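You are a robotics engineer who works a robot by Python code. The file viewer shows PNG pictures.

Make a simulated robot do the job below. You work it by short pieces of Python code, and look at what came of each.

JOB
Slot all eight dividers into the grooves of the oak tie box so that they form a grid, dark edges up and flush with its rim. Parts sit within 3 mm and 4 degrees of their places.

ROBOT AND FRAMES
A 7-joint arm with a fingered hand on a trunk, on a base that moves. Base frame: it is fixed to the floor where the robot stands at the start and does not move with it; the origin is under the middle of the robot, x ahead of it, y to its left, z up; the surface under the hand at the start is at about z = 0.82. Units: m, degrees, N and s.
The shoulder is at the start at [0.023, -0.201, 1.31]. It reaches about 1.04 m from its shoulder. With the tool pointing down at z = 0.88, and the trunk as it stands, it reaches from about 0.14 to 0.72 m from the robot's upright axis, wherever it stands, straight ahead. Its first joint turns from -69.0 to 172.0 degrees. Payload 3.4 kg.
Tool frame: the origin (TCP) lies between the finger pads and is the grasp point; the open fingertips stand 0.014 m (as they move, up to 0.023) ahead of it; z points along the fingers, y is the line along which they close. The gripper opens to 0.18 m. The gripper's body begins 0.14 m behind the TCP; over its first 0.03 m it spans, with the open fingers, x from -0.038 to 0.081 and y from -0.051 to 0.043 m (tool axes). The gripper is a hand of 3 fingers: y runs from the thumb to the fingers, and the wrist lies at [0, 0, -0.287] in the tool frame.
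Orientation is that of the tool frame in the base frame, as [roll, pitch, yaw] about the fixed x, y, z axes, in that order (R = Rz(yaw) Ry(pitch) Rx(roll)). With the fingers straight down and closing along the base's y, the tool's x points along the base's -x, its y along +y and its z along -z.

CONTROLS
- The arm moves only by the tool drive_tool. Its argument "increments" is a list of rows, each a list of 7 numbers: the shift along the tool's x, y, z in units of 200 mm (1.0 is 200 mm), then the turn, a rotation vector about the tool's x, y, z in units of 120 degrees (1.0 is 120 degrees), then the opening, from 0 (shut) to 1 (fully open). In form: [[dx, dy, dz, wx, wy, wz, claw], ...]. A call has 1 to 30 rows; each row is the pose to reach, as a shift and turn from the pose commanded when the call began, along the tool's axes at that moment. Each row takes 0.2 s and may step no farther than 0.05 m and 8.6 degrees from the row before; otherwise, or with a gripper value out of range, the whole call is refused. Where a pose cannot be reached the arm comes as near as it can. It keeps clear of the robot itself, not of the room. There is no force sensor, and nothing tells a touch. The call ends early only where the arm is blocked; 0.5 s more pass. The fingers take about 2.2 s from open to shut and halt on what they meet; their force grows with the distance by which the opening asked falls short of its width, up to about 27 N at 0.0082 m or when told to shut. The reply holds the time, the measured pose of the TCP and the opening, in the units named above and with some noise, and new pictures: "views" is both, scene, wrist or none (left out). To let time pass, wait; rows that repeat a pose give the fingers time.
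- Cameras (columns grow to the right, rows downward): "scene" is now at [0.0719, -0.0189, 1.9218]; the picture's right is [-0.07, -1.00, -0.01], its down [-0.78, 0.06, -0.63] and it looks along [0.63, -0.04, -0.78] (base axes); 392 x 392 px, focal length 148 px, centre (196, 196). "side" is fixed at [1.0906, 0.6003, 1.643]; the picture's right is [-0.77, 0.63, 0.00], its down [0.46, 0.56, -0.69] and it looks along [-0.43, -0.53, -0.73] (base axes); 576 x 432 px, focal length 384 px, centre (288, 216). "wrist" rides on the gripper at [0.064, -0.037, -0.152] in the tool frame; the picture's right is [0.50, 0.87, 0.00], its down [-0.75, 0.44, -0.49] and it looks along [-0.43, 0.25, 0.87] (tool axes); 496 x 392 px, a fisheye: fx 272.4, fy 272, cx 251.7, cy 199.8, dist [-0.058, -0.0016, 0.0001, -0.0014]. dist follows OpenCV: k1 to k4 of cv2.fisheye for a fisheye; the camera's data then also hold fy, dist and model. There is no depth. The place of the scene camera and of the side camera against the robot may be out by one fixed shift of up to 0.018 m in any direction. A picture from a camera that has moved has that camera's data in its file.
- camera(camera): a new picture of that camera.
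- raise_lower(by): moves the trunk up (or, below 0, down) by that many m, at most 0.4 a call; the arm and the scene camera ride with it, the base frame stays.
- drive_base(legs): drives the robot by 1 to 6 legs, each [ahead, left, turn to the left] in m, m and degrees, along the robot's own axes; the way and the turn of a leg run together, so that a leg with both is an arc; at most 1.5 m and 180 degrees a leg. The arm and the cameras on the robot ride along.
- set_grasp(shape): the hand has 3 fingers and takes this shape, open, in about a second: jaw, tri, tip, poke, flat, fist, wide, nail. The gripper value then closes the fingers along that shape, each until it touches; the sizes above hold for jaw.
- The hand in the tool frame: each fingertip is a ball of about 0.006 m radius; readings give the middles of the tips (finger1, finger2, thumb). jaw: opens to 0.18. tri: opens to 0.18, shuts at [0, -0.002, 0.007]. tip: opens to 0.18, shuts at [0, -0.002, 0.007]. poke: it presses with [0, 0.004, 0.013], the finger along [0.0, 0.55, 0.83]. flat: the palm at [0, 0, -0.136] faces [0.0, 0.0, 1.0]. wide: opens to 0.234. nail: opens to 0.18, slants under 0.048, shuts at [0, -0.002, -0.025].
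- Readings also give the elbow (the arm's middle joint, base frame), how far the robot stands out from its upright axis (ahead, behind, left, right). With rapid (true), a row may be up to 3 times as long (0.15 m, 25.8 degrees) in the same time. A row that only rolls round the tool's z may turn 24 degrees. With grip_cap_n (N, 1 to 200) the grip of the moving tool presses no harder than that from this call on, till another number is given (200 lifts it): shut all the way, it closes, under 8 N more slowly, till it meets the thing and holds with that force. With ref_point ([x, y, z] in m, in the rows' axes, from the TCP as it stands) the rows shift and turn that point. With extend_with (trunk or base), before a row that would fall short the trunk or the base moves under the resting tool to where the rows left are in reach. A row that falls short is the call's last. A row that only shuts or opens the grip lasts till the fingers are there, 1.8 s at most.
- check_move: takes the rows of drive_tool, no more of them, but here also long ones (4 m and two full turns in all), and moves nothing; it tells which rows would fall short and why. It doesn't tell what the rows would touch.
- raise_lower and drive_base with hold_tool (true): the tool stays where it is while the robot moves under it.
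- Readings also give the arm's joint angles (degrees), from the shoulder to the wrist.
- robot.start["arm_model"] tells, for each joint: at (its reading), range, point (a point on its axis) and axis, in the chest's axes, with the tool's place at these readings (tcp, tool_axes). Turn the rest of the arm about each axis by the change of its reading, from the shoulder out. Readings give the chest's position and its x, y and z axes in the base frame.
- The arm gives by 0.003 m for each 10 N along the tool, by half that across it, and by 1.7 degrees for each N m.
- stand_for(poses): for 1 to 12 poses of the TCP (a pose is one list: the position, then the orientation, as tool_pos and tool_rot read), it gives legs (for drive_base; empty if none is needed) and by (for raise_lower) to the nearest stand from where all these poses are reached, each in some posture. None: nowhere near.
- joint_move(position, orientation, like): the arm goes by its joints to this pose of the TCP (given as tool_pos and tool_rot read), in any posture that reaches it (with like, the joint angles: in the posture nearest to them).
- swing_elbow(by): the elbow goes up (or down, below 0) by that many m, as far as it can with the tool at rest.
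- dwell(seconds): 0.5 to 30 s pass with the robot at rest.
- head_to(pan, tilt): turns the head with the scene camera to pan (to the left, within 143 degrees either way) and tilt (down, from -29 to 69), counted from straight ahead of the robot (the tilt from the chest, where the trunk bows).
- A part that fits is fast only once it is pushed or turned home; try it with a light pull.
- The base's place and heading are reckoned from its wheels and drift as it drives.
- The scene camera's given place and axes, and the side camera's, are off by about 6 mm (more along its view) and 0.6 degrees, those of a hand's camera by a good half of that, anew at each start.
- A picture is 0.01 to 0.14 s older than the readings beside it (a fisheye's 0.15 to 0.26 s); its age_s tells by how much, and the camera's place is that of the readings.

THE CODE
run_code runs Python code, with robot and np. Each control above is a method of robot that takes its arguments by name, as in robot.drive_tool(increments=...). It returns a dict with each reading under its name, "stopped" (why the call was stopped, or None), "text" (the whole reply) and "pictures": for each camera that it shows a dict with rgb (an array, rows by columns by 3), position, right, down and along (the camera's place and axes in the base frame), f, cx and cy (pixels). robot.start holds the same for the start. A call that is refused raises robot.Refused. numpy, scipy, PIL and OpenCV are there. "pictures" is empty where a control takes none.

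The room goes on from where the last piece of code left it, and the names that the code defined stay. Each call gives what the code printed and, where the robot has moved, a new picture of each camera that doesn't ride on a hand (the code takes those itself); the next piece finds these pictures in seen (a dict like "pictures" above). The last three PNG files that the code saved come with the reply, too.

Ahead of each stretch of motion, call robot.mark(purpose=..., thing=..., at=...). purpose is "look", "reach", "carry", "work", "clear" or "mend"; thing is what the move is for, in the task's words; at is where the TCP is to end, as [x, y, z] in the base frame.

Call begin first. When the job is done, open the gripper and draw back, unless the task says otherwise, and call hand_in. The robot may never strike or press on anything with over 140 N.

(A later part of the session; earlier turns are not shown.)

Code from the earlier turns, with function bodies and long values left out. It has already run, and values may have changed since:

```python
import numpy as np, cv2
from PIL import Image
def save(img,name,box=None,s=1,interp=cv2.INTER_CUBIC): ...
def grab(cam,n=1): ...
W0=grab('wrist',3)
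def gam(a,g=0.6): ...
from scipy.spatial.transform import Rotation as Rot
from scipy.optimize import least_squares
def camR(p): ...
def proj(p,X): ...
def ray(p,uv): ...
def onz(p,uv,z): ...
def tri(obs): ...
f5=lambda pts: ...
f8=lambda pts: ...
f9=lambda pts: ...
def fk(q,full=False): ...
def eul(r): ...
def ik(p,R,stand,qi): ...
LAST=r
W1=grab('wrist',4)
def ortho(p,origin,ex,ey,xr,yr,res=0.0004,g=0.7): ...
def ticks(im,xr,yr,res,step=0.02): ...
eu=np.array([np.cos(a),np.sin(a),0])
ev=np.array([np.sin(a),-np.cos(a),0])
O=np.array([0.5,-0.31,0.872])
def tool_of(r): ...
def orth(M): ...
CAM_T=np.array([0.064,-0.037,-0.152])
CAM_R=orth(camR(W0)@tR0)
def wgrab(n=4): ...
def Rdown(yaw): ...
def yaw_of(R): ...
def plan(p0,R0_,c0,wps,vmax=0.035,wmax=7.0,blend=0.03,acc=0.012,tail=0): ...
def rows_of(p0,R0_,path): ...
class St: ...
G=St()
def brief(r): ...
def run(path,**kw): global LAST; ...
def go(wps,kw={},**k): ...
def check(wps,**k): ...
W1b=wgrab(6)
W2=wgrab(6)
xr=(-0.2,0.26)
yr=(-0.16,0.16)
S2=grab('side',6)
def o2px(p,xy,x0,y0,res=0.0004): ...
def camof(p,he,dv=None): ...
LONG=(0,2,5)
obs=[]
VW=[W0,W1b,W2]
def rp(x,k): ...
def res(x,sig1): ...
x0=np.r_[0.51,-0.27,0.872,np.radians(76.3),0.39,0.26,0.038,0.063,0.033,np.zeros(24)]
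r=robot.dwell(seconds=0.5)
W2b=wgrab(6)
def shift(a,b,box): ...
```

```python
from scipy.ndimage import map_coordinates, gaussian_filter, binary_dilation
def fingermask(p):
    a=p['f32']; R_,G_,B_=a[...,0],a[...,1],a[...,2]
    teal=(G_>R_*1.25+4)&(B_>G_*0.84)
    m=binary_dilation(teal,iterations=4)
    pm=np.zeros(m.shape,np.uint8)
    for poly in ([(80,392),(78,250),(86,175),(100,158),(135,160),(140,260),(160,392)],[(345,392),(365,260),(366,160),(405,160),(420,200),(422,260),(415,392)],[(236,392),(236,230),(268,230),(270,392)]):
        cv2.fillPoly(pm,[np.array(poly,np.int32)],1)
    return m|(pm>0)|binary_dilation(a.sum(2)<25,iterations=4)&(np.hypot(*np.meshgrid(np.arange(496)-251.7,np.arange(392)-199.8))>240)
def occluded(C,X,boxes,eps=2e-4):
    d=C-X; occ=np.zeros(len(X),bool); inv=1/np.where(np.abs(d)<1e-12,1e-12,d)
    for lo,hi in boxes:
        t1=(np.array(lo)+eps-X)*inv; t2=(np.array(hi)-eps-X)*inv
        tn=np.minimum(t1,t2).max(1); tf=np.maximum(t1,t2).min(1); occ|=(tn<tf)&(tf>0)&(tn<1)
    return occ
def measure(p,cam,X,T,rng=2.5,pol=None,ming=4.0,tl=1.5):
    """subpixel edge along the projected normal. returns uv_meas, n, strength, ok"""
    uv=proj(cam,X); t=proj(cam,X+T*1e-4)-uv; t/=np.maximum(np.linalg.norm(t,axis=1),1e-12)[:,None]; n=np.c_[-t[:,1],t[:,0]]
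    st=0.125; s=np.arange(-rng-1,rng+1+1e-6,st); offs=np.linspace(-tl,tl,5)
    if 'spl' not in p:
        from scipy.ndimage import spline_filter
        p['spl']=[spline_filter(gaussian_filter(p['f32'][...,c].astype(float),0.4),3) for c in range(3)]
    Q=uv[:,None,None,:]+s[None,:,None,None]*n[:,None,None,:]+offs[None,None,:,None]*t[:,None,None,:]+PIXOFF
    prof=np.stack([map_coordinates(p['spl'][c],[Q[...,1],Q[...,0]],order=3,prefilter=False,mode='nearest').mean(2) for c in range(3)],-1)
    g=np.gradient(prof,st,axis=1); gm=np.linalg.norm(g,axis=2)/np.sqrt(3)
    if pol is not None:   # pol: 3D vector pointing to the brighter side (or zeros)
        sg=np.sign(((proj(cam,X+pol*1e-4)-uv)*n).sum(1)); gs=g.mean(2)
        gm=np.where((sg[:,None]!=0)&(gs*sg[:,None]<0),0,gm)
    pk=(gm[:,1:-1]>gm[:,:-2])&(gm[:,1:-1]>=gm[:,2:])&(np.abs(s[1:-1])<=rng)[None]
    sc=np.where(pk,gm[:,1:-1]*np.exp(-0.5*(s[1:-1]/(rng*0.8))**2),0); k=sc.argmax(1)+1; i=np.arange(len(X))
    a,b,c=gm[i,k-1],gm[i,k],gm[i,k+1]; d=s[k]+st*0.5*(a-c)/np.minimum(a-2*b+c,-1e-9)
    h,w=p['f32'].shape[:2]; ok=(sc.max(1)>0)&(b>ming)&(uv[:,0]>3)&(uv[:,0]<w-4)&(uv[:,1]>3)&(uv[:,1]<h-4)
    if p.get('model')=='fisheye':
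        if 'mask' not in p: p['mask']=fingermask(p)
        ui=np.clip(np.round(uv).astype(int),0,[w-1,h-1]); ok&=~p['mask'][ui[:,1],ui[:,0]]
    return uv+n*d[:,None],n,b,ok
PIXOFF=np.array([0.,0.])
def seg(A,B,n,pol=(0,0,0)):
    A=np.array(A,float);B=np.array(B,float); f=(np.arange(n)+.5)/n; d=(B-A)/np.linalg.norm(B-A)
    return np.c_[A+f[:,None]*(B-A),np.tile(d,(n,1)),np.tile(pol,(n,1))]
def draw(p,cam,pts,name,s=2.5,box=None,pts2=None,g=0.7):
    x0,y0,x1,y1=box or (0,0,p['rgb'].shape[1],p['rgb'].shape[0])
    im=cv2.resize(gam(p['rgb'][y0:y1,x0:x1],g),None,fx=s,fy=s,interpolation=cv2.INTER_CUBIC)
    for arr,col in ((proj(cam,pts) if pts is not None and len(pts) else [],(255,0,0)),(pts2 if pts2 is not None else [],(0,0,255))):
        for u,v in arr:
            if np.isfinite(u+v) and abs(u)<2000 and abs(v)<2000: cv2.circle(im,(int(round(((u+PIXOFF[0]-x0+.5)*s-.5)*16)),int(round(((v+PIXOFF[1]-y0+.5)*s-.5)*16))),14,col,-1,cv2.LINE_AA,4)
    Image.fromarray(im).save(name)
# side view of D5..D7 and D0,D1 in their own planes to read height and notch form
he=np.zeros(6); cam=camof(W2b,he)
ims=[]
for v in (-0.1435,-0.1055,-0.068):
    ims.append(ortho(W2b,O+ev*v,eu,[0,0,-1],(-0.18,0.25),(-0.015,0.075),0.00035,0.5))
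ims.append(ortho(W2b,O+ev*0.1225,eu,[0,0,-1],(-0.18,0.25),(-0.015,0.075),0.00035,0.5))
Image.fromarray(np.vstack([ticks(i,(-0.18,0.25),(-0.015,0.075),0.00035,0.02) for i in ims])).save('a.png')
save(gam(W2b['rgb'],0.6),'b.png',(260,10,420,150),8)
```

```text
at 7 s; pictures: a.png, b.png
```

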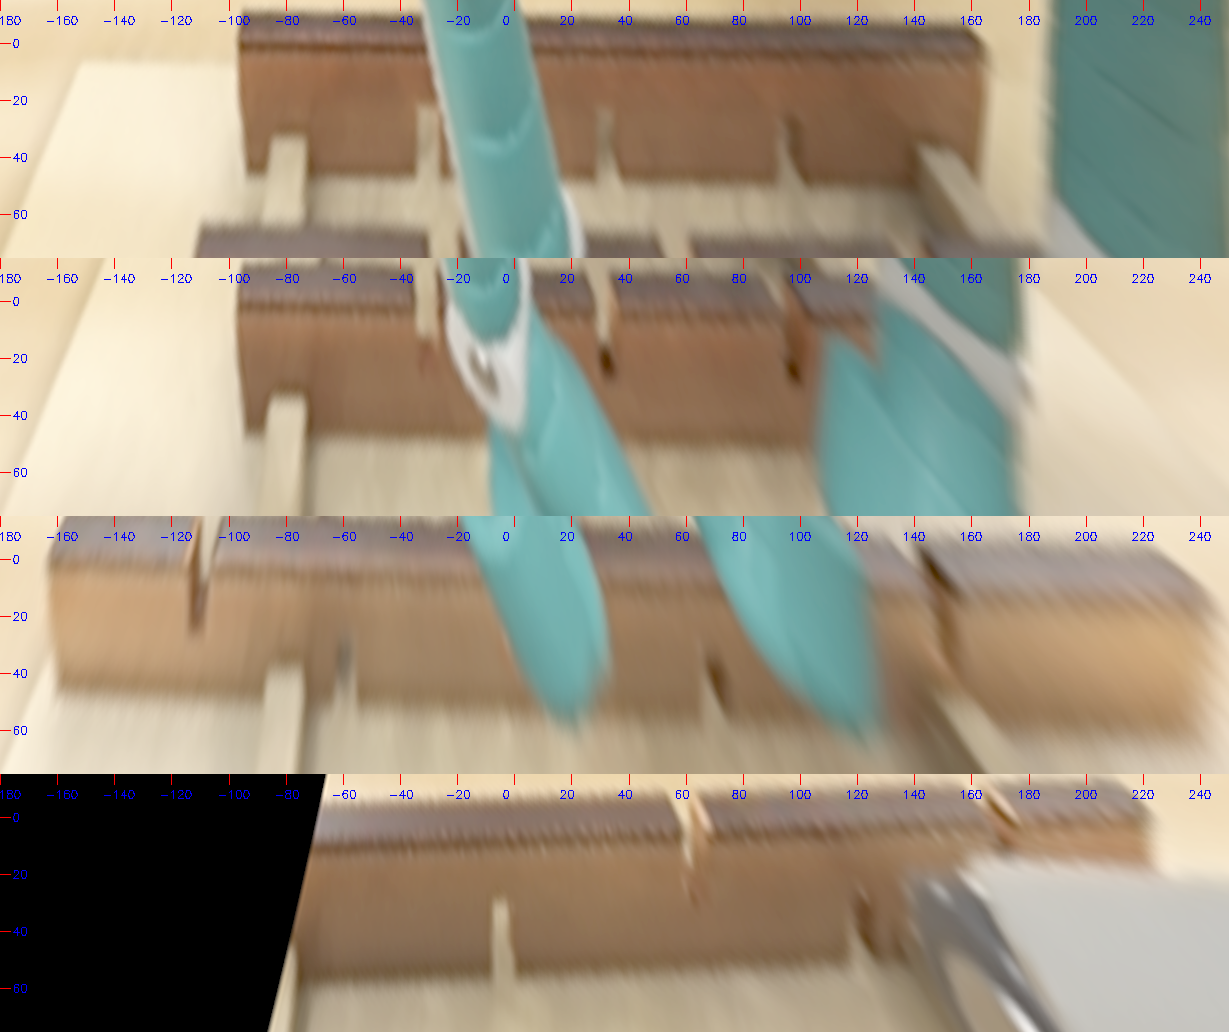

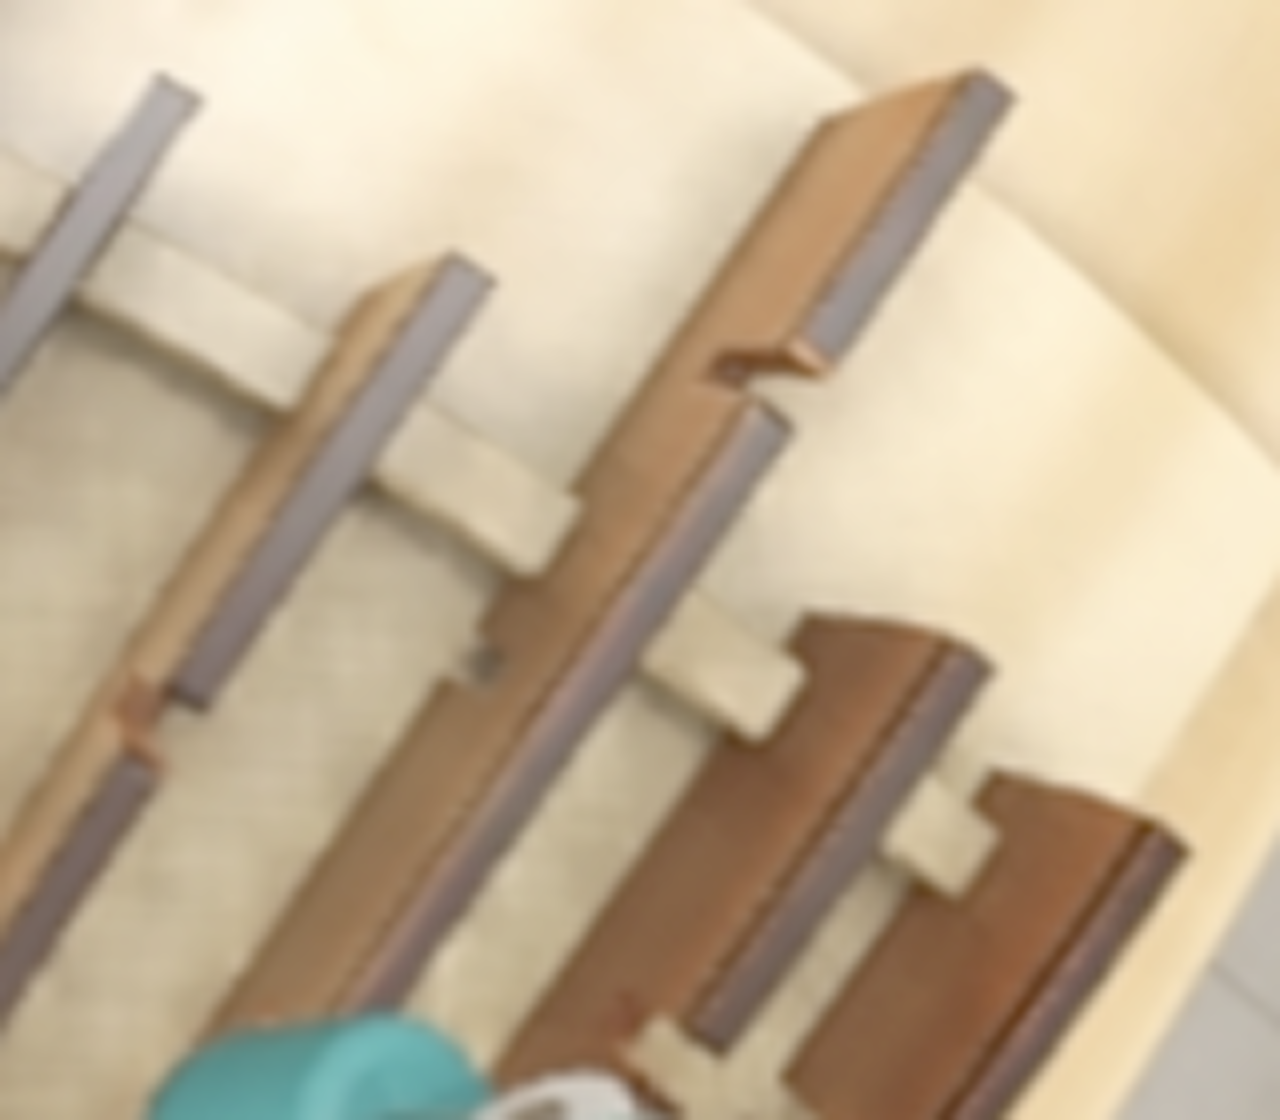

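```python
DIM=dict(Ll=0.392,Ls=0.260,t=0.0055,H=0.046,sp=0.0632,n1=0.087,n2=0.162,n3=0.229,n4=0.287,n5=0.338,mw=0.0085)
def notches(kind,D):
    # kinds: 'T' short top notches, 'B' short bottom notches, 'L+' long with wide cell at +x, 'L-' wide cell at -x
    if kind=='T': return D['Ls'],[-D['sp'],0,D['sp']],[]
    if kind=='B': return D['Ls'],[],[-D['sp'],0,D['sp']]
    sg=1 if kind=='L+' else -1; L=D['Ll']; n=[sg*(L/2-D['n%d'%i]) for i in range(1,6)]
    return L,sorted(n[0::2]),sorted(n[1::2])
def div_samples(kind,D,side,step=0.006,bottom=True,neartop=False):
    """side: +1 if the camera is on the divider's +y side. frame: x along, z up, origin top centre. cols: X,T,pol,tag"""
    L,nt,nb=notches(kind,D); L0,nt0,nb0=notches(kind,DIM); t,H,m=D['t']/2,D['H'],D['mw']/2; out=[]
    def add(a,tag): out.append(np.c_[a,np.full(len(a),tag)])
    e=[-L/2]+nt+[L/2]; e0=[-L0/2]+nt0+[L0/2]
    for i in range(len(e)-1):
        a=e[i]+(0.003 if i==0 else 0.008); b=e[i+1]-(0.003 if i==len(e)-2 else 0.008); n=max(2,int((e0[i+1]-e0[i])/step))
        add(seg([a,-side*t,0],[b,-side*t,0],n),0)
        if neartop: add(seg([a,side*t,0],[b,side*t,0],n),4)
    if bottom:
        e=[-L/2]+nb+[L/2]; e0=[-L0/2]+nb0+[L0/2]
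        for i in range(len(e)-1):
            n=max(2,int((e0[i+1]-e0[i])/step)); add(seg([e[i]+0.008,side*t,-H],[e[i+1]-0.008,side*t,-H],n),1)
    for sg in (-1,1): add(seg([sg*L/2,-t*.5,0],[sg*L/2,t*.5,0],3),2)
    for x in nt:
        for sg in (-1,1): add(seg([x+sg*m,-t*.3,0],[x+sg*m,t*.3,0],1),3)
    return np.vstack(out)
KIND=['L-','B','L+','B','T','L+','T','B']
def pose6(v): return Rot.from_euler('xyz',v[3:6]).as_matrix(),np.array(v[:3])
def xf(S,R,t): return np.c_[S[:,:3]@R.T+t,S[:,3:6]@R.T,S[:,6:9]@R.T,S[:,9:]]
class Fit:
    """params: dict name->[value array, prior sigma or None]; items: list of (view, camfn(P), samplefn(P), visfn(P,cam,S), sigma_px)"""
    def __init__(s,params,items):
        s.P={k:np.atleast_1d(np.array(v[0],float)).copy() for k,v in params.items()}; s.P0={k:(np.atleast_1d(np.array(v[2],float)) if len(v)>2 else s.P[k].copy()) for k,v in params.items()}
        s.sig={k:np.broadcast_to(np.array(v[1],float),s.P[k].shape) for k,v in params.items()}; s.items=items; s.extra=None
    def unpack(s,x):
        P={};i=0
        for k,v in s.P.items(): P[k]=x[i:i+len(v)]; i+=len(v)
        return P
    def solve(s,rngs=(4,2.5,1.5,1.5),ming=4.0,verbose=True,fs=1.0):
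        for rng in rngs:
            M=[]
            for p,cf,sf,vf,sg in s.items:
                cam=cf(s.P); S=sf(s.P); uv,n,b,ok=measure(p,cam,S[:,:3],S[:,3:6],rng,S[:,6:9],ming)
                if vf is not None: ok&=vf(s.P,cam,S)
                M.append((uv,n,ok))
            s.M=M
            def f(x):
                P=s.unpack(x); r=[]
                for (p,cf,sf,vf,sg),(uv,n,ok) in zip(s.items,M):
                    e=((proj(cf(P),sf(P)[ok,:3])-uv[ok])*n[ok]).sum(1)/sg; c=fs*max(1,rng/1.5)
                    r.append(np.sign(e)*c*np.sqrt(np.log1p((e/c)**2)))
                r+= [(P[k]-s.P0[k])/s.sig[k] for k in P]
                if s.extra: r.append(s.extra(P))
                return np.concatenate(r)
            x0=np.concatenate(list(s.P.values())); sc=np.minimum(np.concatenate(list(s.sig.values())),0.002)
            o=least_squares(f,x0,x_scale=sc,max_nfev=12,diff_step=None); s.P=s.unpack(o.x)
        s.sd=s.unpack(np.sqrt(np.diag(np.linalg.inv(o.jac.T@o.jac)))); s.cov=np.linalg.inv(o.jac.T@o.jac)
        s.res=[((proj(cf(s.P),sf(s.P)[:,:3])-uv)*n).sum(1) for (p,cf,sf,vf,sg),(uv,n,ok) in zip(s.items,s.M)]
        if verbose: print('n,mad px:',[(int(m[2].sum()),round(float(1.48*np.median(np.abs(r[m[2]]))),2) if m[2].any() else 0) for r,m in zip(s.res,s.M)])
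        return s.P
    def show(s,p,name,sc=2.5,box=None,meas=False):
        pts=[];ms=[];cam=None
        for (q,cf,sf,vf,sg),(uv,n,ok) in zip(s.items,s.M):
            if q is p: cam=cf(s.P); pts.append(sf(s.P)[ok,:3]); ms.append(uv[ok])
        draw(p,cam,np.vstack(pts),name,sc,box,np.vstack(ms) if meas else None)
def dims(P):
    D=dict(DIM)
    for k in D:
        if k in P: D[k]=P[k][0]
    return D
def rackpose(P,i):
    R,t=pose6(np.r_[P['rack'][:3],0,0,P['rack'][3]]); d=P['d%d'%i]
    return R@Rot.from_euler('xyz',[d[3],0,d[2]]).as_matrix(), t+R@np.array([d[0],-(3.5-i)*P['pitch'][0]+d[1],0])
def rack_item(p,dvk,present,P0,sg=0.4):
    cf=lambda P: camof(p,P['he'],P[dvk]); c=cf(P0)['position']; sides={}
    for i in present:
        R,t=rackpose(P0,i); y=(R.T@(c-t))[1]; sides[i]=(1 if y>0 else -1,abs(y)>0.02)
    def sf(P):
        D=dims(P); return np.vstack([xf(div_samples(KIND[i],D,sides[i][0],0.01,sides[i][1],not sides[i][1] and False),*rackpose(P,i)) for i in present])
    def vf(P,cam,S):
        D=dims(P); R,t=pose6(np.r_[P['rack'][:3],0,0,P['rack'][3]]); X=(S[:,:3]-t)@R; C=(cam['position']-t)@R; ok=np.ones(len(S),bool)
        ok&=~((S[:,9]==1)&(np.abs(np.abs(X[:,0])-0.112)<0.022))
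        for i in present:
            y=-(3.5-i)*P['pitch'][0]; L=notches(KIND[i],D)[0]; other=np.abs(X[:,1]-y)>0.01
            ok&=~(other&occluded(C,X,[([-L/2-.003,y-.006,-D['H']-.003],[L/2+.003,y+.006,.002])]))
        return ok
    return (p,cf,sf,vf,sg)
def rack_params(rack):
    par={'rack':(rack,[.02,.02,.01,.05]),'pitch':(0.038,.001),'he':(np.zeros(6),[.003]*3+[.005]*3)}
    for k in ('Ll','Ls','H','sp','n1','n3','n5','mw'): par[k]=(DIM[k],.003)
    par['t']=(DIM['t'],.0005)
    for i in range(8): par['d%d'%i]=(np.zeros(4),[.0005,.0003,.002,.015])
    return par
par=rack_params([0.4968,-0.2742,0.872,np.radians(75.8)]); par['dv2']=(np.zeros(6),[1e-5]*6); par['he']=(np.zeros(6),1e-6); par['rack']=(par['rack'][0],[.02,.02,1e-5,.05])
P0={k:np.atleast_1d(np.array(v[0],float)) for k,v in par.items()}
F=Fit(par,[rack_item(W2b,'dv2',range(8),P0)]); P=F.solve()
for k in P: print(k,P[k],F.sd[k])
F.show(W2b,'a.png')
```

```text
n,mad px: [(343, 0.11)]
rack [ 0.4963 -0.2771  0.872   1.3187] [0.0001 0.0002 0.     0.0008]
pitch [0.0386] [0.0001]
he [-0.  0.  0.  0.  0. -0.] [0. 0. 0. 0. 0. 0.]
Ll [0.394] [0.0006]
Ls [0.2613] [0.0003]
H [0.0497] [0.0011]
sp [0.0629] [0.0002]
n1 [0.084] [0.0006]
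n3 [0.2295] [0.0005]
n5 [0.3391] [0.0006]
mw [0.0072] [0.0002]
t [0.006] [0.0003]
d0 [-0.0006  0.0003 -0.0012  0.004 ] [0.0004 0.0002 0.0012 0.0071]
d1 [-0.     -0.0001 -0.0003  0.0092] [0.0005 0.0002 0.0014 0.0056]
d2 [-0.0003 -0.0002  0.0002  0.0111] [0.0004 0.0002 0.0012 0.0052]
d3 [ 0.0003 -0.0001  0.0001 -0.0001] [0.0003 0.0002 0.0013 0.015 ]
d4 [ 0.     -0.0001  0.0005 -0.0014] [0.0002 0.0002 0.0011 0.0051]
d5 [ 0.0004 -0.0001  0.0011  0.0007] [0.0003 0.0002 0.0009 0.0054]
d6 [-0.      0.0001  0.0007 -0.0002] [0.0003 0.0002 0.0013 0.0075]
d7 [0.0002 0.0002 0.0013 0.0017] [0.0003 0.0002 0.0013 0.0097]
dv2 [ 0.  0. -0. -0. -0.  0.] [0. 0. 0. 0. 0. 0.]
at 7 s; pictures: a.png
```

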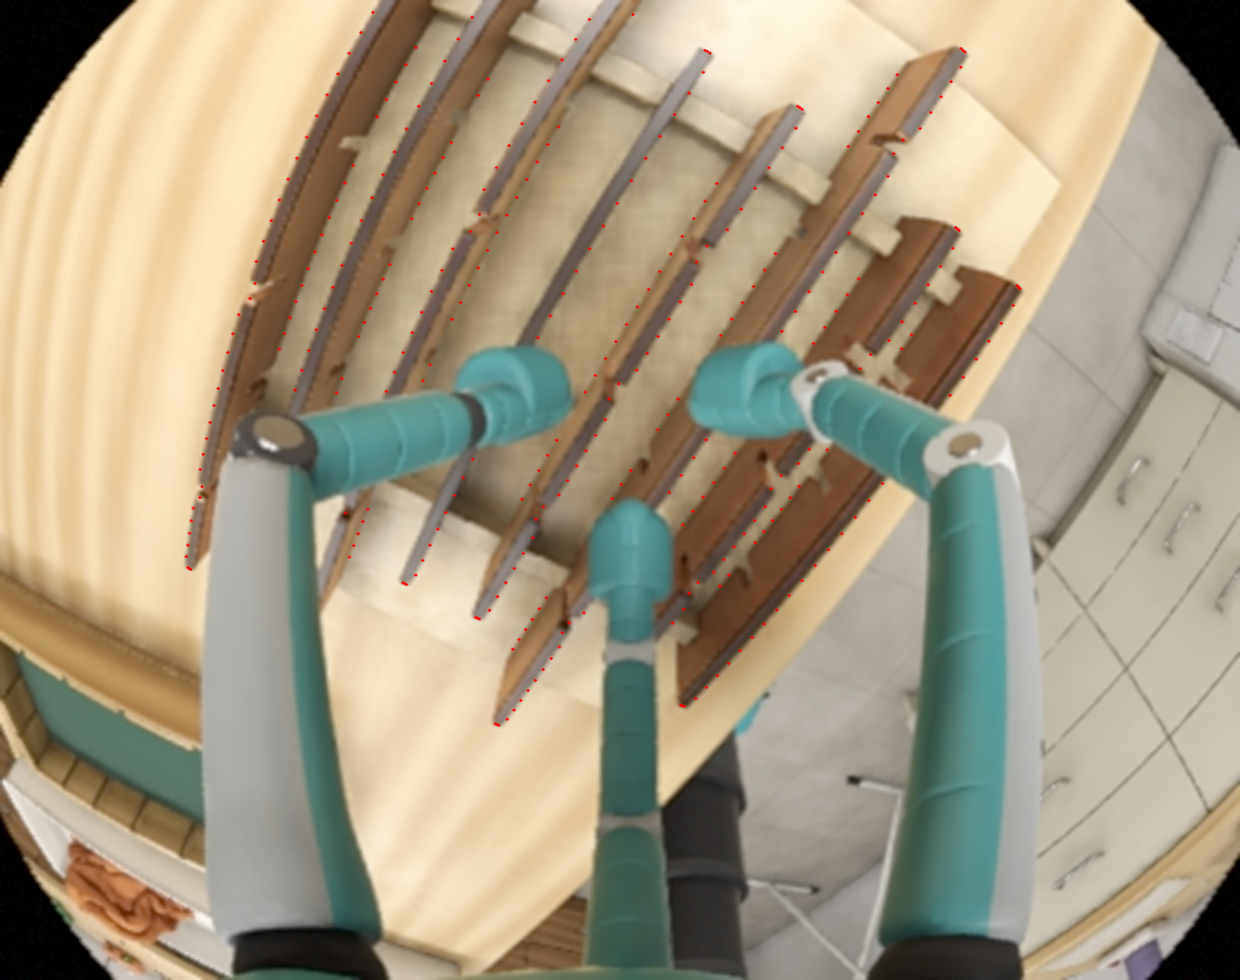

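```python
def rebase(W): G.p,G.R=W['tp'].copy(),W['tR'].copy()
def look(n=6,wait=0.5):
    global LAST
    if wait: LAST=robot.dwell(seconds=wait)
    W=wgrab(n); W['reading']=LAST; return W
def mark(purpose,thing,at): robot.mark(purpose=purpose,thing=thing,at=[round(float(x),4) for x in at])
def grasp_pose(P,i,du,depth,dy=-0.0035):
    R,t=rackpose(P,i); yaw=yaw_of(R)+180; Rt=Rdown(yaw)
    return t+R[:,0]*du-Rt[:,1]*dy-np.array([0,0,depth]),Rt
rebase(W2b)
gp,gR=grasp_pose(P,4,-0.028,-0.033); print(gp,yaw_of(gR))
mark("reach","first short divider with top notches",gp)
go([(gp,gR,0.125)])
W3=look(); print(W3['tp'],Rot.from_matrix(W3['tR']).as_euler('xyz',degrees=True)); brief(LAST)
for k in ('Ll','Ls','H','sp','n1','n3','n5','mw','t'): DIM[k]=float(P[k][0])
par=rack_params(P['rack']); par['dv2']=(np.zeros(6),[.0003]*3+[.001]*3); par['dv3']=(np.zeros(6),[.0003]*3+[.001]*3); par['dv0']=([0,0.003,0,0,0,0],[.01,.01,.0005,.001,.001,.01])
P0={k:np.atleast_1d(np.array(v[0],float)) for k,v in par.items()}
F=Fit(par,[rack_item(W2b,'dv2',range(8),P0),rack_item(W3,'dv3',range(8),P0)]); P=F.solve()
for k in P: print(k,P[k],F.sd[k])
F.show(W3,'a.png')
```

```text
[ 0.4674 -0.2985  0.905 ] 255.58452837936395
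t 8.4 pos [0.4662, -0.2998, 0.9061] rot [180.0, -0.2, -104.4] gap 0.0224 stopped None 
  q [64.0, 118.6, -95.9, 102.1, -83.3, 58.7, 0.3] tips [[0.0154, 0.0093, 0.007], [-0.0151, 0.0079, 0.0065], [-0.0003, -0.0184, 0.0069]] trunk [-0.416, 0.127]
[ 0.4671 -0.2997  0.9043] [-179.9163   -0.2575 -104.3705]
t 8.9 pos [0.4662, -0.3001, 0.9058] rot [180.0, -0.2, -104.4] gap 0.0224 stopped None 
  q [64.0, 118.6, -95.9, 102.1, -83.3, 58.7, 0.3] tips [[0.0154, 0.0093, 0.007], [-0.0151, 0.0079, 0.0065], [-0.0003, -0.0184, 0.0069]] trunk [-0.416, 0.127]
n,mad px: [(343, 0.11), (315, 0.12)]
rack [ 0.4972 -0.2791  0.8713  1.3188] [0.003 0.003 0.003 0.005]
pitch [0.0386] [0.0002]
he [-0.      0.0001 -0.0001  0.005   0.0056 -0.0004] [0.003  0.003  0.0029 0.0016 0.0013 0.0049]
Ll [0.3935] [0.0015]
Ls [0.261] [0.001]
H [0.0497] [0.0007]
sp [0.0626] [0.0003]
n1 [0.0845] [0.0006]
n3 [0.2296] [0.0009]
n5 [0.3384] [0.0013]
mw [0.0072] [0.0002]
t [0.0063] [0.0001]
d0 [-0.0006  0.0002  0.0017 -0.0032] [0.0004 0.0002 0.0011 0.0064]
d1 [ 0.0001 -0.0001  0.0011  0.0005] [0.0004 0.0002 0.0012 0.0048]
d2 [ 0.0001 -0.      0.0013 -0.0003] [0.0004 0.0002 0.0011 0.0037]
d3 [ 0.0002 -0.0001  0.0003 -0.0002] [0.0002 0.0001 0.0011 0.015 ]
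d4 [ 0.     -0.     -0.0001 -0.0007] [0.0002 0.0001 0.0009 0.0035]
d5 [-0.0001 -0.     -0.0006  0.0006] [0.0003 0.0001 0.0009 0.0043]
d6 [ 0.      0.0001 -0.0009  0.    ] [0.0002 0.0002 0.0012 0.0062]
d7 [ 0.0002  0.     -0.0014  0.002 ] [0.0003 0.0002 0.0013 0.0076]
dv2 [ 0.     -0.0001  0.     -0.0006  0.0002 -0.    ] [0.0002 0.0002 0.0002 0.0008 0.0008 0.0007]
dv3 [-0.      0.0001 -0.      0.0004 -0.0004  0.0001] [0.0002 0.0002 0.0002 0.0008 0.0008 0.0007]
dv0 [0.    0.003 0.    0.    0.    0.   ] [0.01   0.01   0.0005 0.001  0.001  0.01  ]
at 9 s; pictures: scene, side, a.png
```

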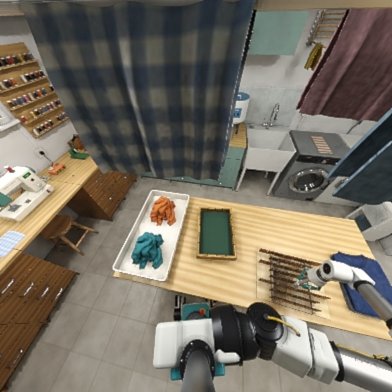

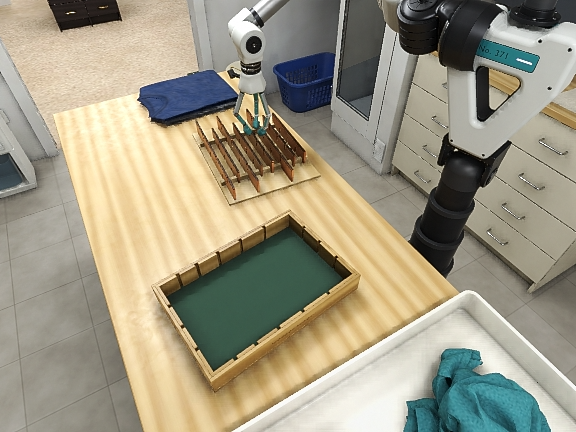

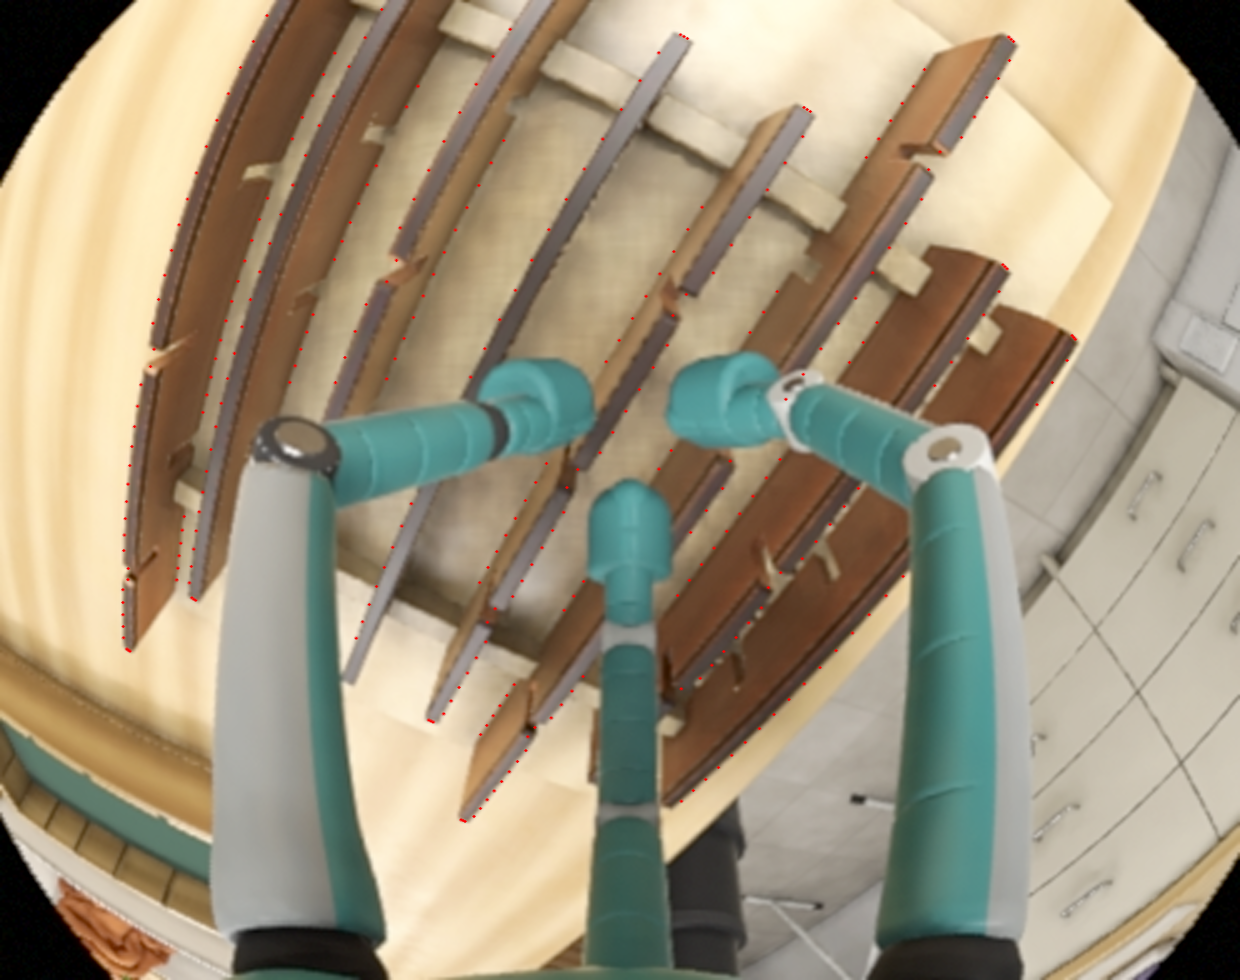

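```python
HE=P['he'].copy(); RP={k:v.copy() for k,v in P.items()}
def tipview(W,he,name,box=(180,130,330,250),s=8):
    cam=camof(W,he); tips=np.array(W['reading']['fingertips'])@W['tR'].T+W['tp']; pts=[]
    for t in tips:
        d=t-cam['position']; d/=np.linalg.norm(d); a=np.cross(d,[0,1,0]); a/=np.linalg.norm(a); b=np.cross(d,a)
        pts+=[t+0.006*(a*np.cos(x)+b*np.sin(x)) for x in np.linspace(0,6.28,40)]
    draw(W,cam,np.array(pts),name,s,box)
tipview(W3,HE,'a.png'); tipview(W2b|{'reading':r},HE,'b.png')
R,t=rackpose(P,4); print('divider in tool',W3['tR'].T@(t-W3['tp']),W3['tR'].T@R)
S3=grab('side',6); save(gam(S3['rgb']),'c.png',(225,80,290,150),14,cv2.INTER_LANCZOS4)
```

```text
divider in tool [-0.0276 -0.0047  0.0328] [[-1.     -0.0013  0.0045]
 [-0.0013  1.     -0.0008]
 [-0.0045 -0.0008 -1.    ]]
at 9 s; pictures: a.png, b.png, c.png
```

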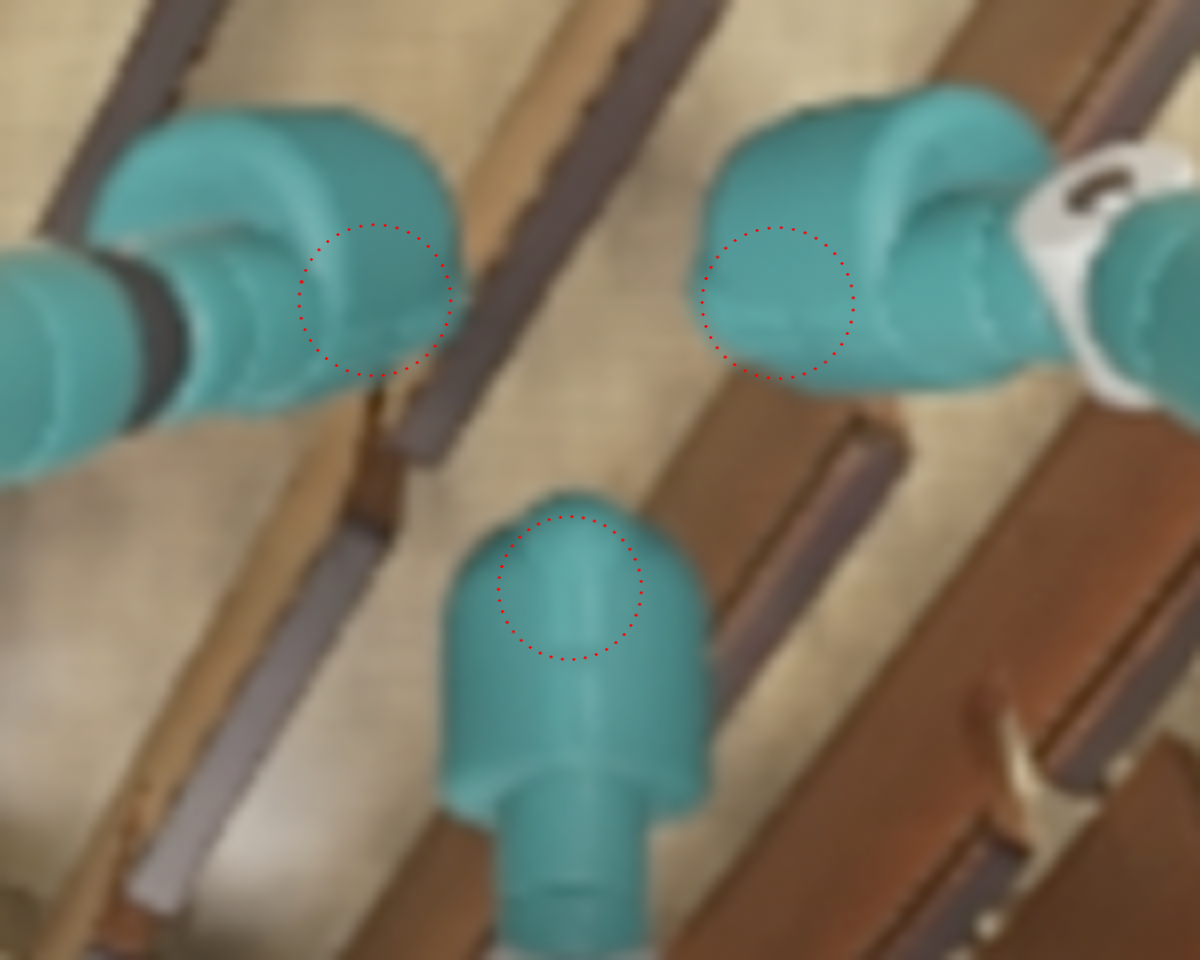

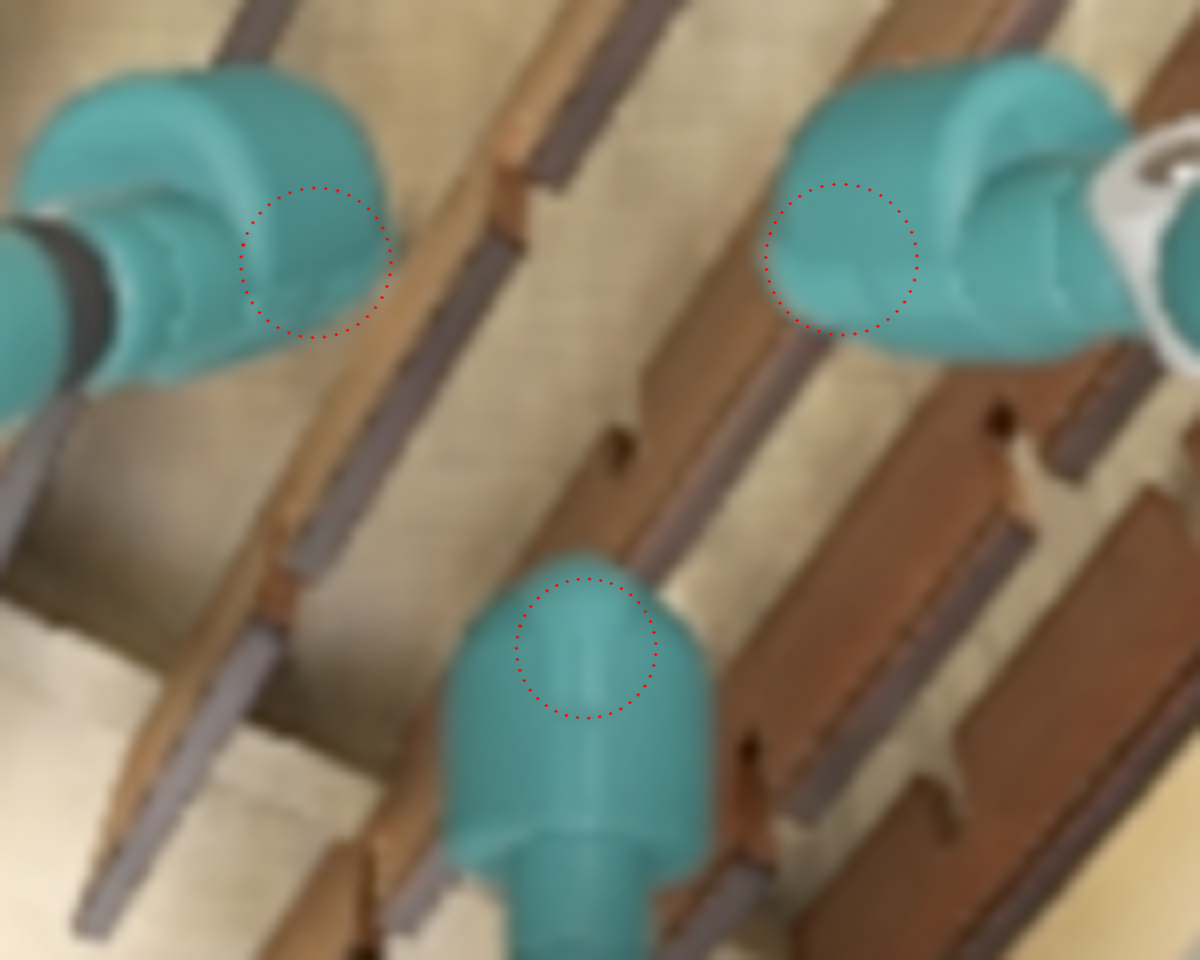

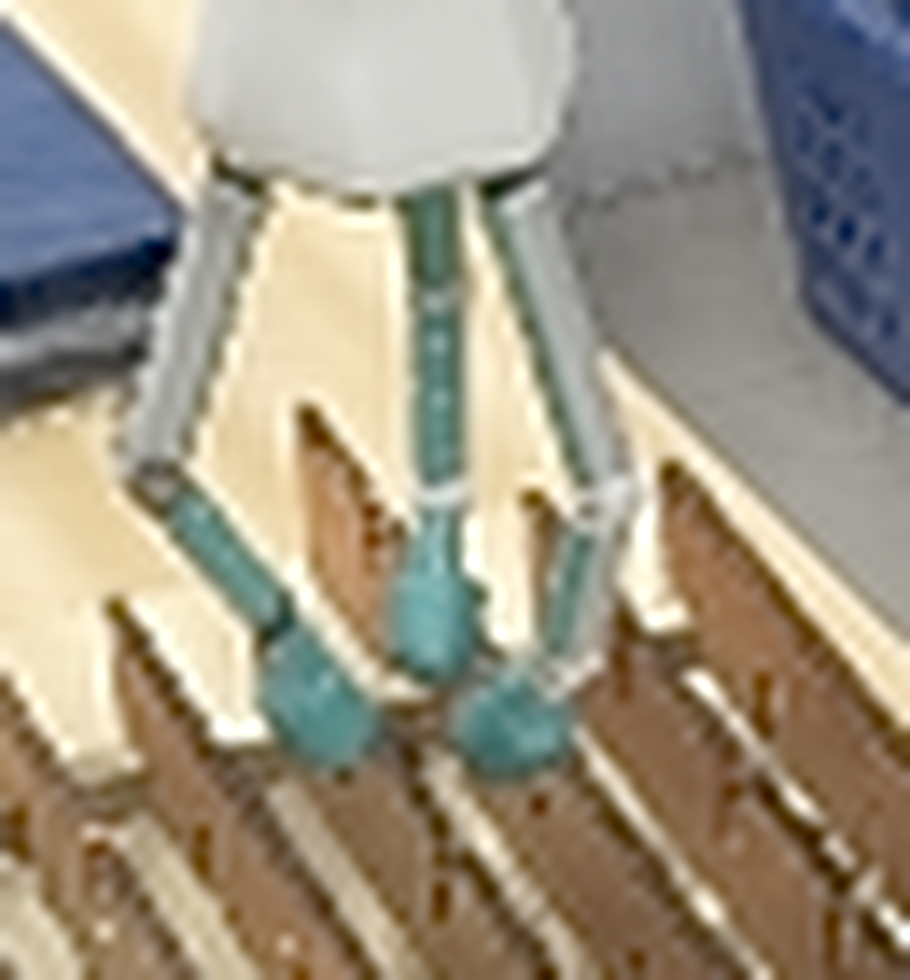

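```python
Wt=dict(W3); Wt['tR']=np.eye(3); Wt['tp']=np.zeros(3); ct=camof(Wt,HE)
# silhouette fit of the cap: capsule-like body of radius Rb, offset d outward, from s1 (flat top) to s0 (sphere centre)
a_=W3['f32']; teal=(a_[...,1]>a_[...,0]*1.25+4)&(a_[...,2]>a_[...,1]*0.84)
sil={2:[(92,222),(110,165),(160,122),(230,106),(310,106),(380,122),(430,165),(457,230)],0:[(697,240),(712,165),(770,118),(850,98),(950,84),(1010,100),(1050,145)],1:[(442,800),(442,700),(447,600),(480,540),(670,540),(703,600),(710,700),(710,790)]}
tipsT=np.array(W3['reading']['fingertips']); az={0:np.radians(30),1:np.radians(150),2:np.radians(-90)}
def cap(x,k):
    al,Rb,d,s0,s1=x; er=np.array([np.cos(az[k]),np.sin(az[k]),0]); ez=np.array([0,0,1.]); et=np.cross(ez,er)
    up=np.sin(al)*er-np.cos(al)*ez; out=np.cos(al)*er+np.sin(al)*ez; c=tipsT[k]+d*out; th=np.linspace(0,2*np.pi,72)[:,None]
    ring=np.cos(th)*out+np.sin(th)*et
    return np.vstack([c+s1*up+Rb*ring]+[c+s0*up+Rb*np.cos(f)*ring-Rb*np.sin(f)*up for f in np.linspace(0,1.55,12)])
def rs(x):
    r=[]
    for k,pts in sil.items():
        h=cv2.convexHull((proj(ct,cap(x,k))*10).astype(np.float32))
        r+=[cv2.pointPolygonTest(h,tuple(((np.array(q)+.5)/8-.5+[180,130])*10),True)/10 for q in pts]
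    return np.array(r)
o=least_squares(rs,[0.6,0.011,0.005,0.005,0.02],x_scale=[.1,.001,.001,.001,.001],diff_step=0.02); print(o.x,np.degrees(o.x[0]),o.fun.std())
C=cap(o.x,2)
for z in (0.016,0.012,0.008,0.004,0,-0.004,-0.008): 
    m=C[:,2]>=z; m1=cap(o.x,0)[:,2]>=z
    if m.any(): print(z,C[m,1].min(),cap(o.x,0)[m1,1].max() if m1.any() else None,cap(o.x,0)[m1,0].max() if m1.any() else None)
print(C[:,2].max())
```

```text
[0.7054 0.0117 0.007  0.0012 0.0154] 40.41647560263001 0.9836280224596529
0.016 -0.033391704478715714 0.022563753146609432 0.030339293475165716
0.012 -0.033391704478715714 0.023386353338904924 0.030339293475165716
0.008 -0.033391704478715714 0.023386353338904924 0.030339293475165716
0.004 -0.04258921870938935 0.027800762800017496 0.03830457445059797
0 -0.04258921870938935 0.027985110454241742 0.03830457445059797
-0.004 -0.04258921870938935 0.027985110454241742 0.03830457445059797
-0.008 -0.04258921870938935 0.027985110454241742 0.03830457445059797
0.02217734634964893
at 9 s; pictures: none, as the robot has not moved
```

```python
CAPX=o.x.copy()
for k in range(3): C=cap(CAPX,k); print(k,C[:,1].min(),C[:,1].max())
def rackfit(W,present,RP,fixhe=True):
    par={k:(RP[k],1e-6) for k in ('pitch','Ll','Ls','H','sp','n1','n3','n5','mw','t')}
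    par['he']=(HE,1e-6); par['rack']=(RP['rack'],[.005,.005,.003,.01]); par['dv']=(np.zeros(6),[1e-6]*3+[.002,.002,1e-6])
    for i in range(8): par['d%d'%i]=(RP['d%d'%i],[.0007,.0004,.002,.02])
    P0={k:np.atleast_1d(np.array(v[0],float)) for k,v in par.items()}
    F=Fit(par,[rack_item(W,'dv',present,P0)]); P=F.solve(); return F,P
def intool(W,P,i):
    R,t=rackpose(P,i); Rv=Rot.from_rotvec(P['dv'][3:]).as_matrix()@W['tR']; Rl=Rv.T@R; tl=Rv.T@(t-W['tp'])
    k=-tl[0]/Rl[0,0]; return tl,Rl,tl+k*Rl[:,0]
rebase(W3)
gp,gR=grasp_pose(RP,4,-0.028,-0.012,dy=-0.0060)
mark("reach","first short divider with top notches",gp)
go([(gp,gR,0.105)],vmax=0.012)
W4=look(); print(gp,W4['tp'],Rot.from_matrix(W4['tR']).as_euler('xyz',degrees=True)); brief(LAST)
F,P=rackfit(W4,range(8),RP); print(P['rack'],P['dv'])
for i in (3,4,5): print(i,intool(W4,P,i)[2],P['d%d'%i])
tipview(W4,HE,'a.png')
```

```text
0 0.000720766826063528 0.027985110454241742
1 -0.0006792331739364705 0.02658511045424174
2 -0.04258921870938935 -0.012863935197262522
t 9.8 pos [0.4654, -0.2997, 0.8849] rot [179.8, 0.4, -104.3] gap 0.0196 stopped None 
  q [63.8, 117.1, -98.6, 100.5, -82.7, 56.1, -0.6] tips [[0.0131, 0.0077, 0.0063], [-0.0131, 0.0087, 0.0071], [0.0002, -0.0164, 0.0077]] trunk [-0.416, 0.127]
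[ 0.4657 -0.2999  0.8833] [ 0.4666 -0.3004  0.8858] [ 179.763     0.3216 -104.4551]
t 10.3 pos [0.4655, -0.2995, 0.8849] rot [179.8, 0.4, -104.4] gap 0.0197 stopped None 
  q [63.8, 117.1, -98.6, 100.5, -82.7, 56.0, -0.5] tips [[0.0134, 0.0079, 0.0065], [-0.0131, 0.0087, 0.0071], [0.0002, -0.0164, 0.0077]] trunk [-0.416, 0.127]
n,mad px: [(307, 0.09)]
[ 0.4978 -0.2796  0.8726  1.3168] [-0.      0.     -0.     -0.0004 -0.0009  0.    ]
3 [ 0.     -0.0445  0.0131] [ 0.0003 -0.0002  0.0007 -0.0003]
4 [ 0.     -0.0058  0.0132] [ 0.0001 -0.0001 -0.0001  0.0008]
5 [0.     0.0328 0.0134] [ 0.0001 -0.     -0.0008  0.0005]
at 10 s; pictures: scene, side, a.png
```

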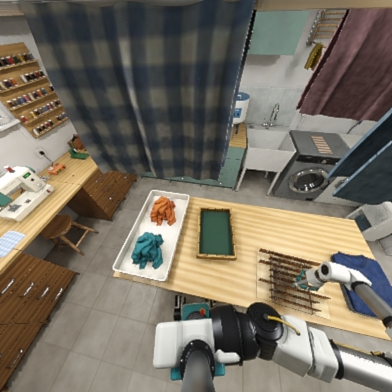

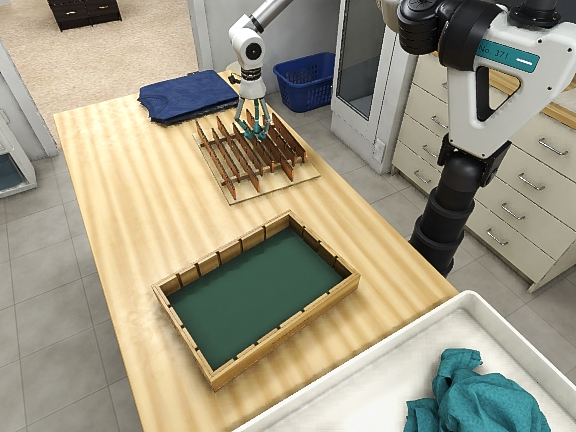

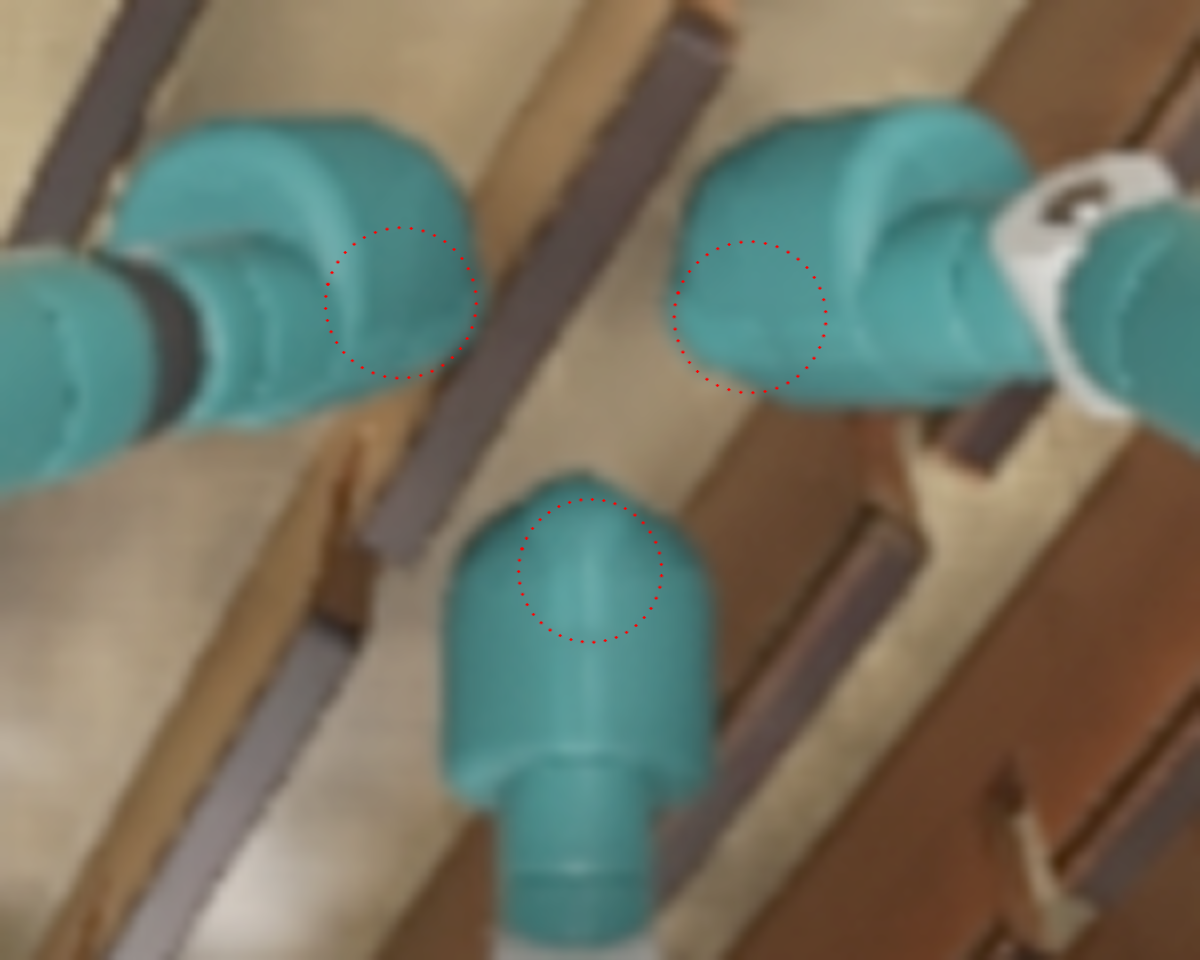

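```python
gp=G.p+np.array([0,0,-0.016])
mark("reach","first short divider with top notches",gp)
path=plan(G.p,G.R,G.claw,[(gp,G.R,0.105)],vmax=0.008)
path+=[(gp,G.R,0.105),(gp,G.R,0.0)]
run(path)
W5=look(); print(gp,W5['tp'],Rot.from_matrix(W5['tR']).as_euler('xyz',degrees=True)); brief(LAST)
F,P=rackfit(W5,range(8),RP); print(P['rack'],P['dv'])
for i in (3,4,5): print(i,intool(W5,P,i)[2],P['d%d'%i])
tipview(W5,HE,'a.png'); F.show(W5,'b.png')
```

```text
t 12.9 pos [0.4653, -0.2997, 0.8679] rot [179.8, 0.4, -104.4] gap 0.0073 stopped None 
  q [63.4, 115.6, -100.8, 99.5, -82.8, 53.4, -0.4] tips [[0.0029, 0.0018, 0.006], [-0.0038, 0.0023, 0.0058], [-0.0004, -0.01, 0.0053]] trunk [-0.416, 0.127]
[ 0.4657 -0.2999  0.8673] [ 0.4665 -0.2997  0.8668] [ 179.9509    0.3347 -104.3847]
t 13.4 pos [0.4653, -0.2996, 0.8679] rot [179.8, 0.4, -104.4] gap 0.0073 stopped None 
  q [63.4, 115.6, -100.8, 99.5, -82.8, 53.4, -0.4] tips [[0.0029, 0.0018, 0.006], [-0.0038, 0.0023, 0.0058], [-0.0004, -0.01, 0.0053]] trunk [-0.416, 0.127]
n,mad px: [(267, 0.11)]
[ 0.4971 -0.2787  0.8723  1.3176] [ 0.     -0.     -0.      0.0009  0.0016  0.    ]
3 [ 0.     -0.0442 -0.0056] [ 0.0002 -0.0006  0.0004 -0.0005]
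4 [ 0.     -0.0026 -0.0055] [ 0.0003  0.0025 -0.0015 -0.0655]
5 [ 0.      0.0329 -0.0054] [ 0.0003 -0.0006 -0.     -0.0006]
at 13 s; pictures: scene, side, a.png, b.png
```

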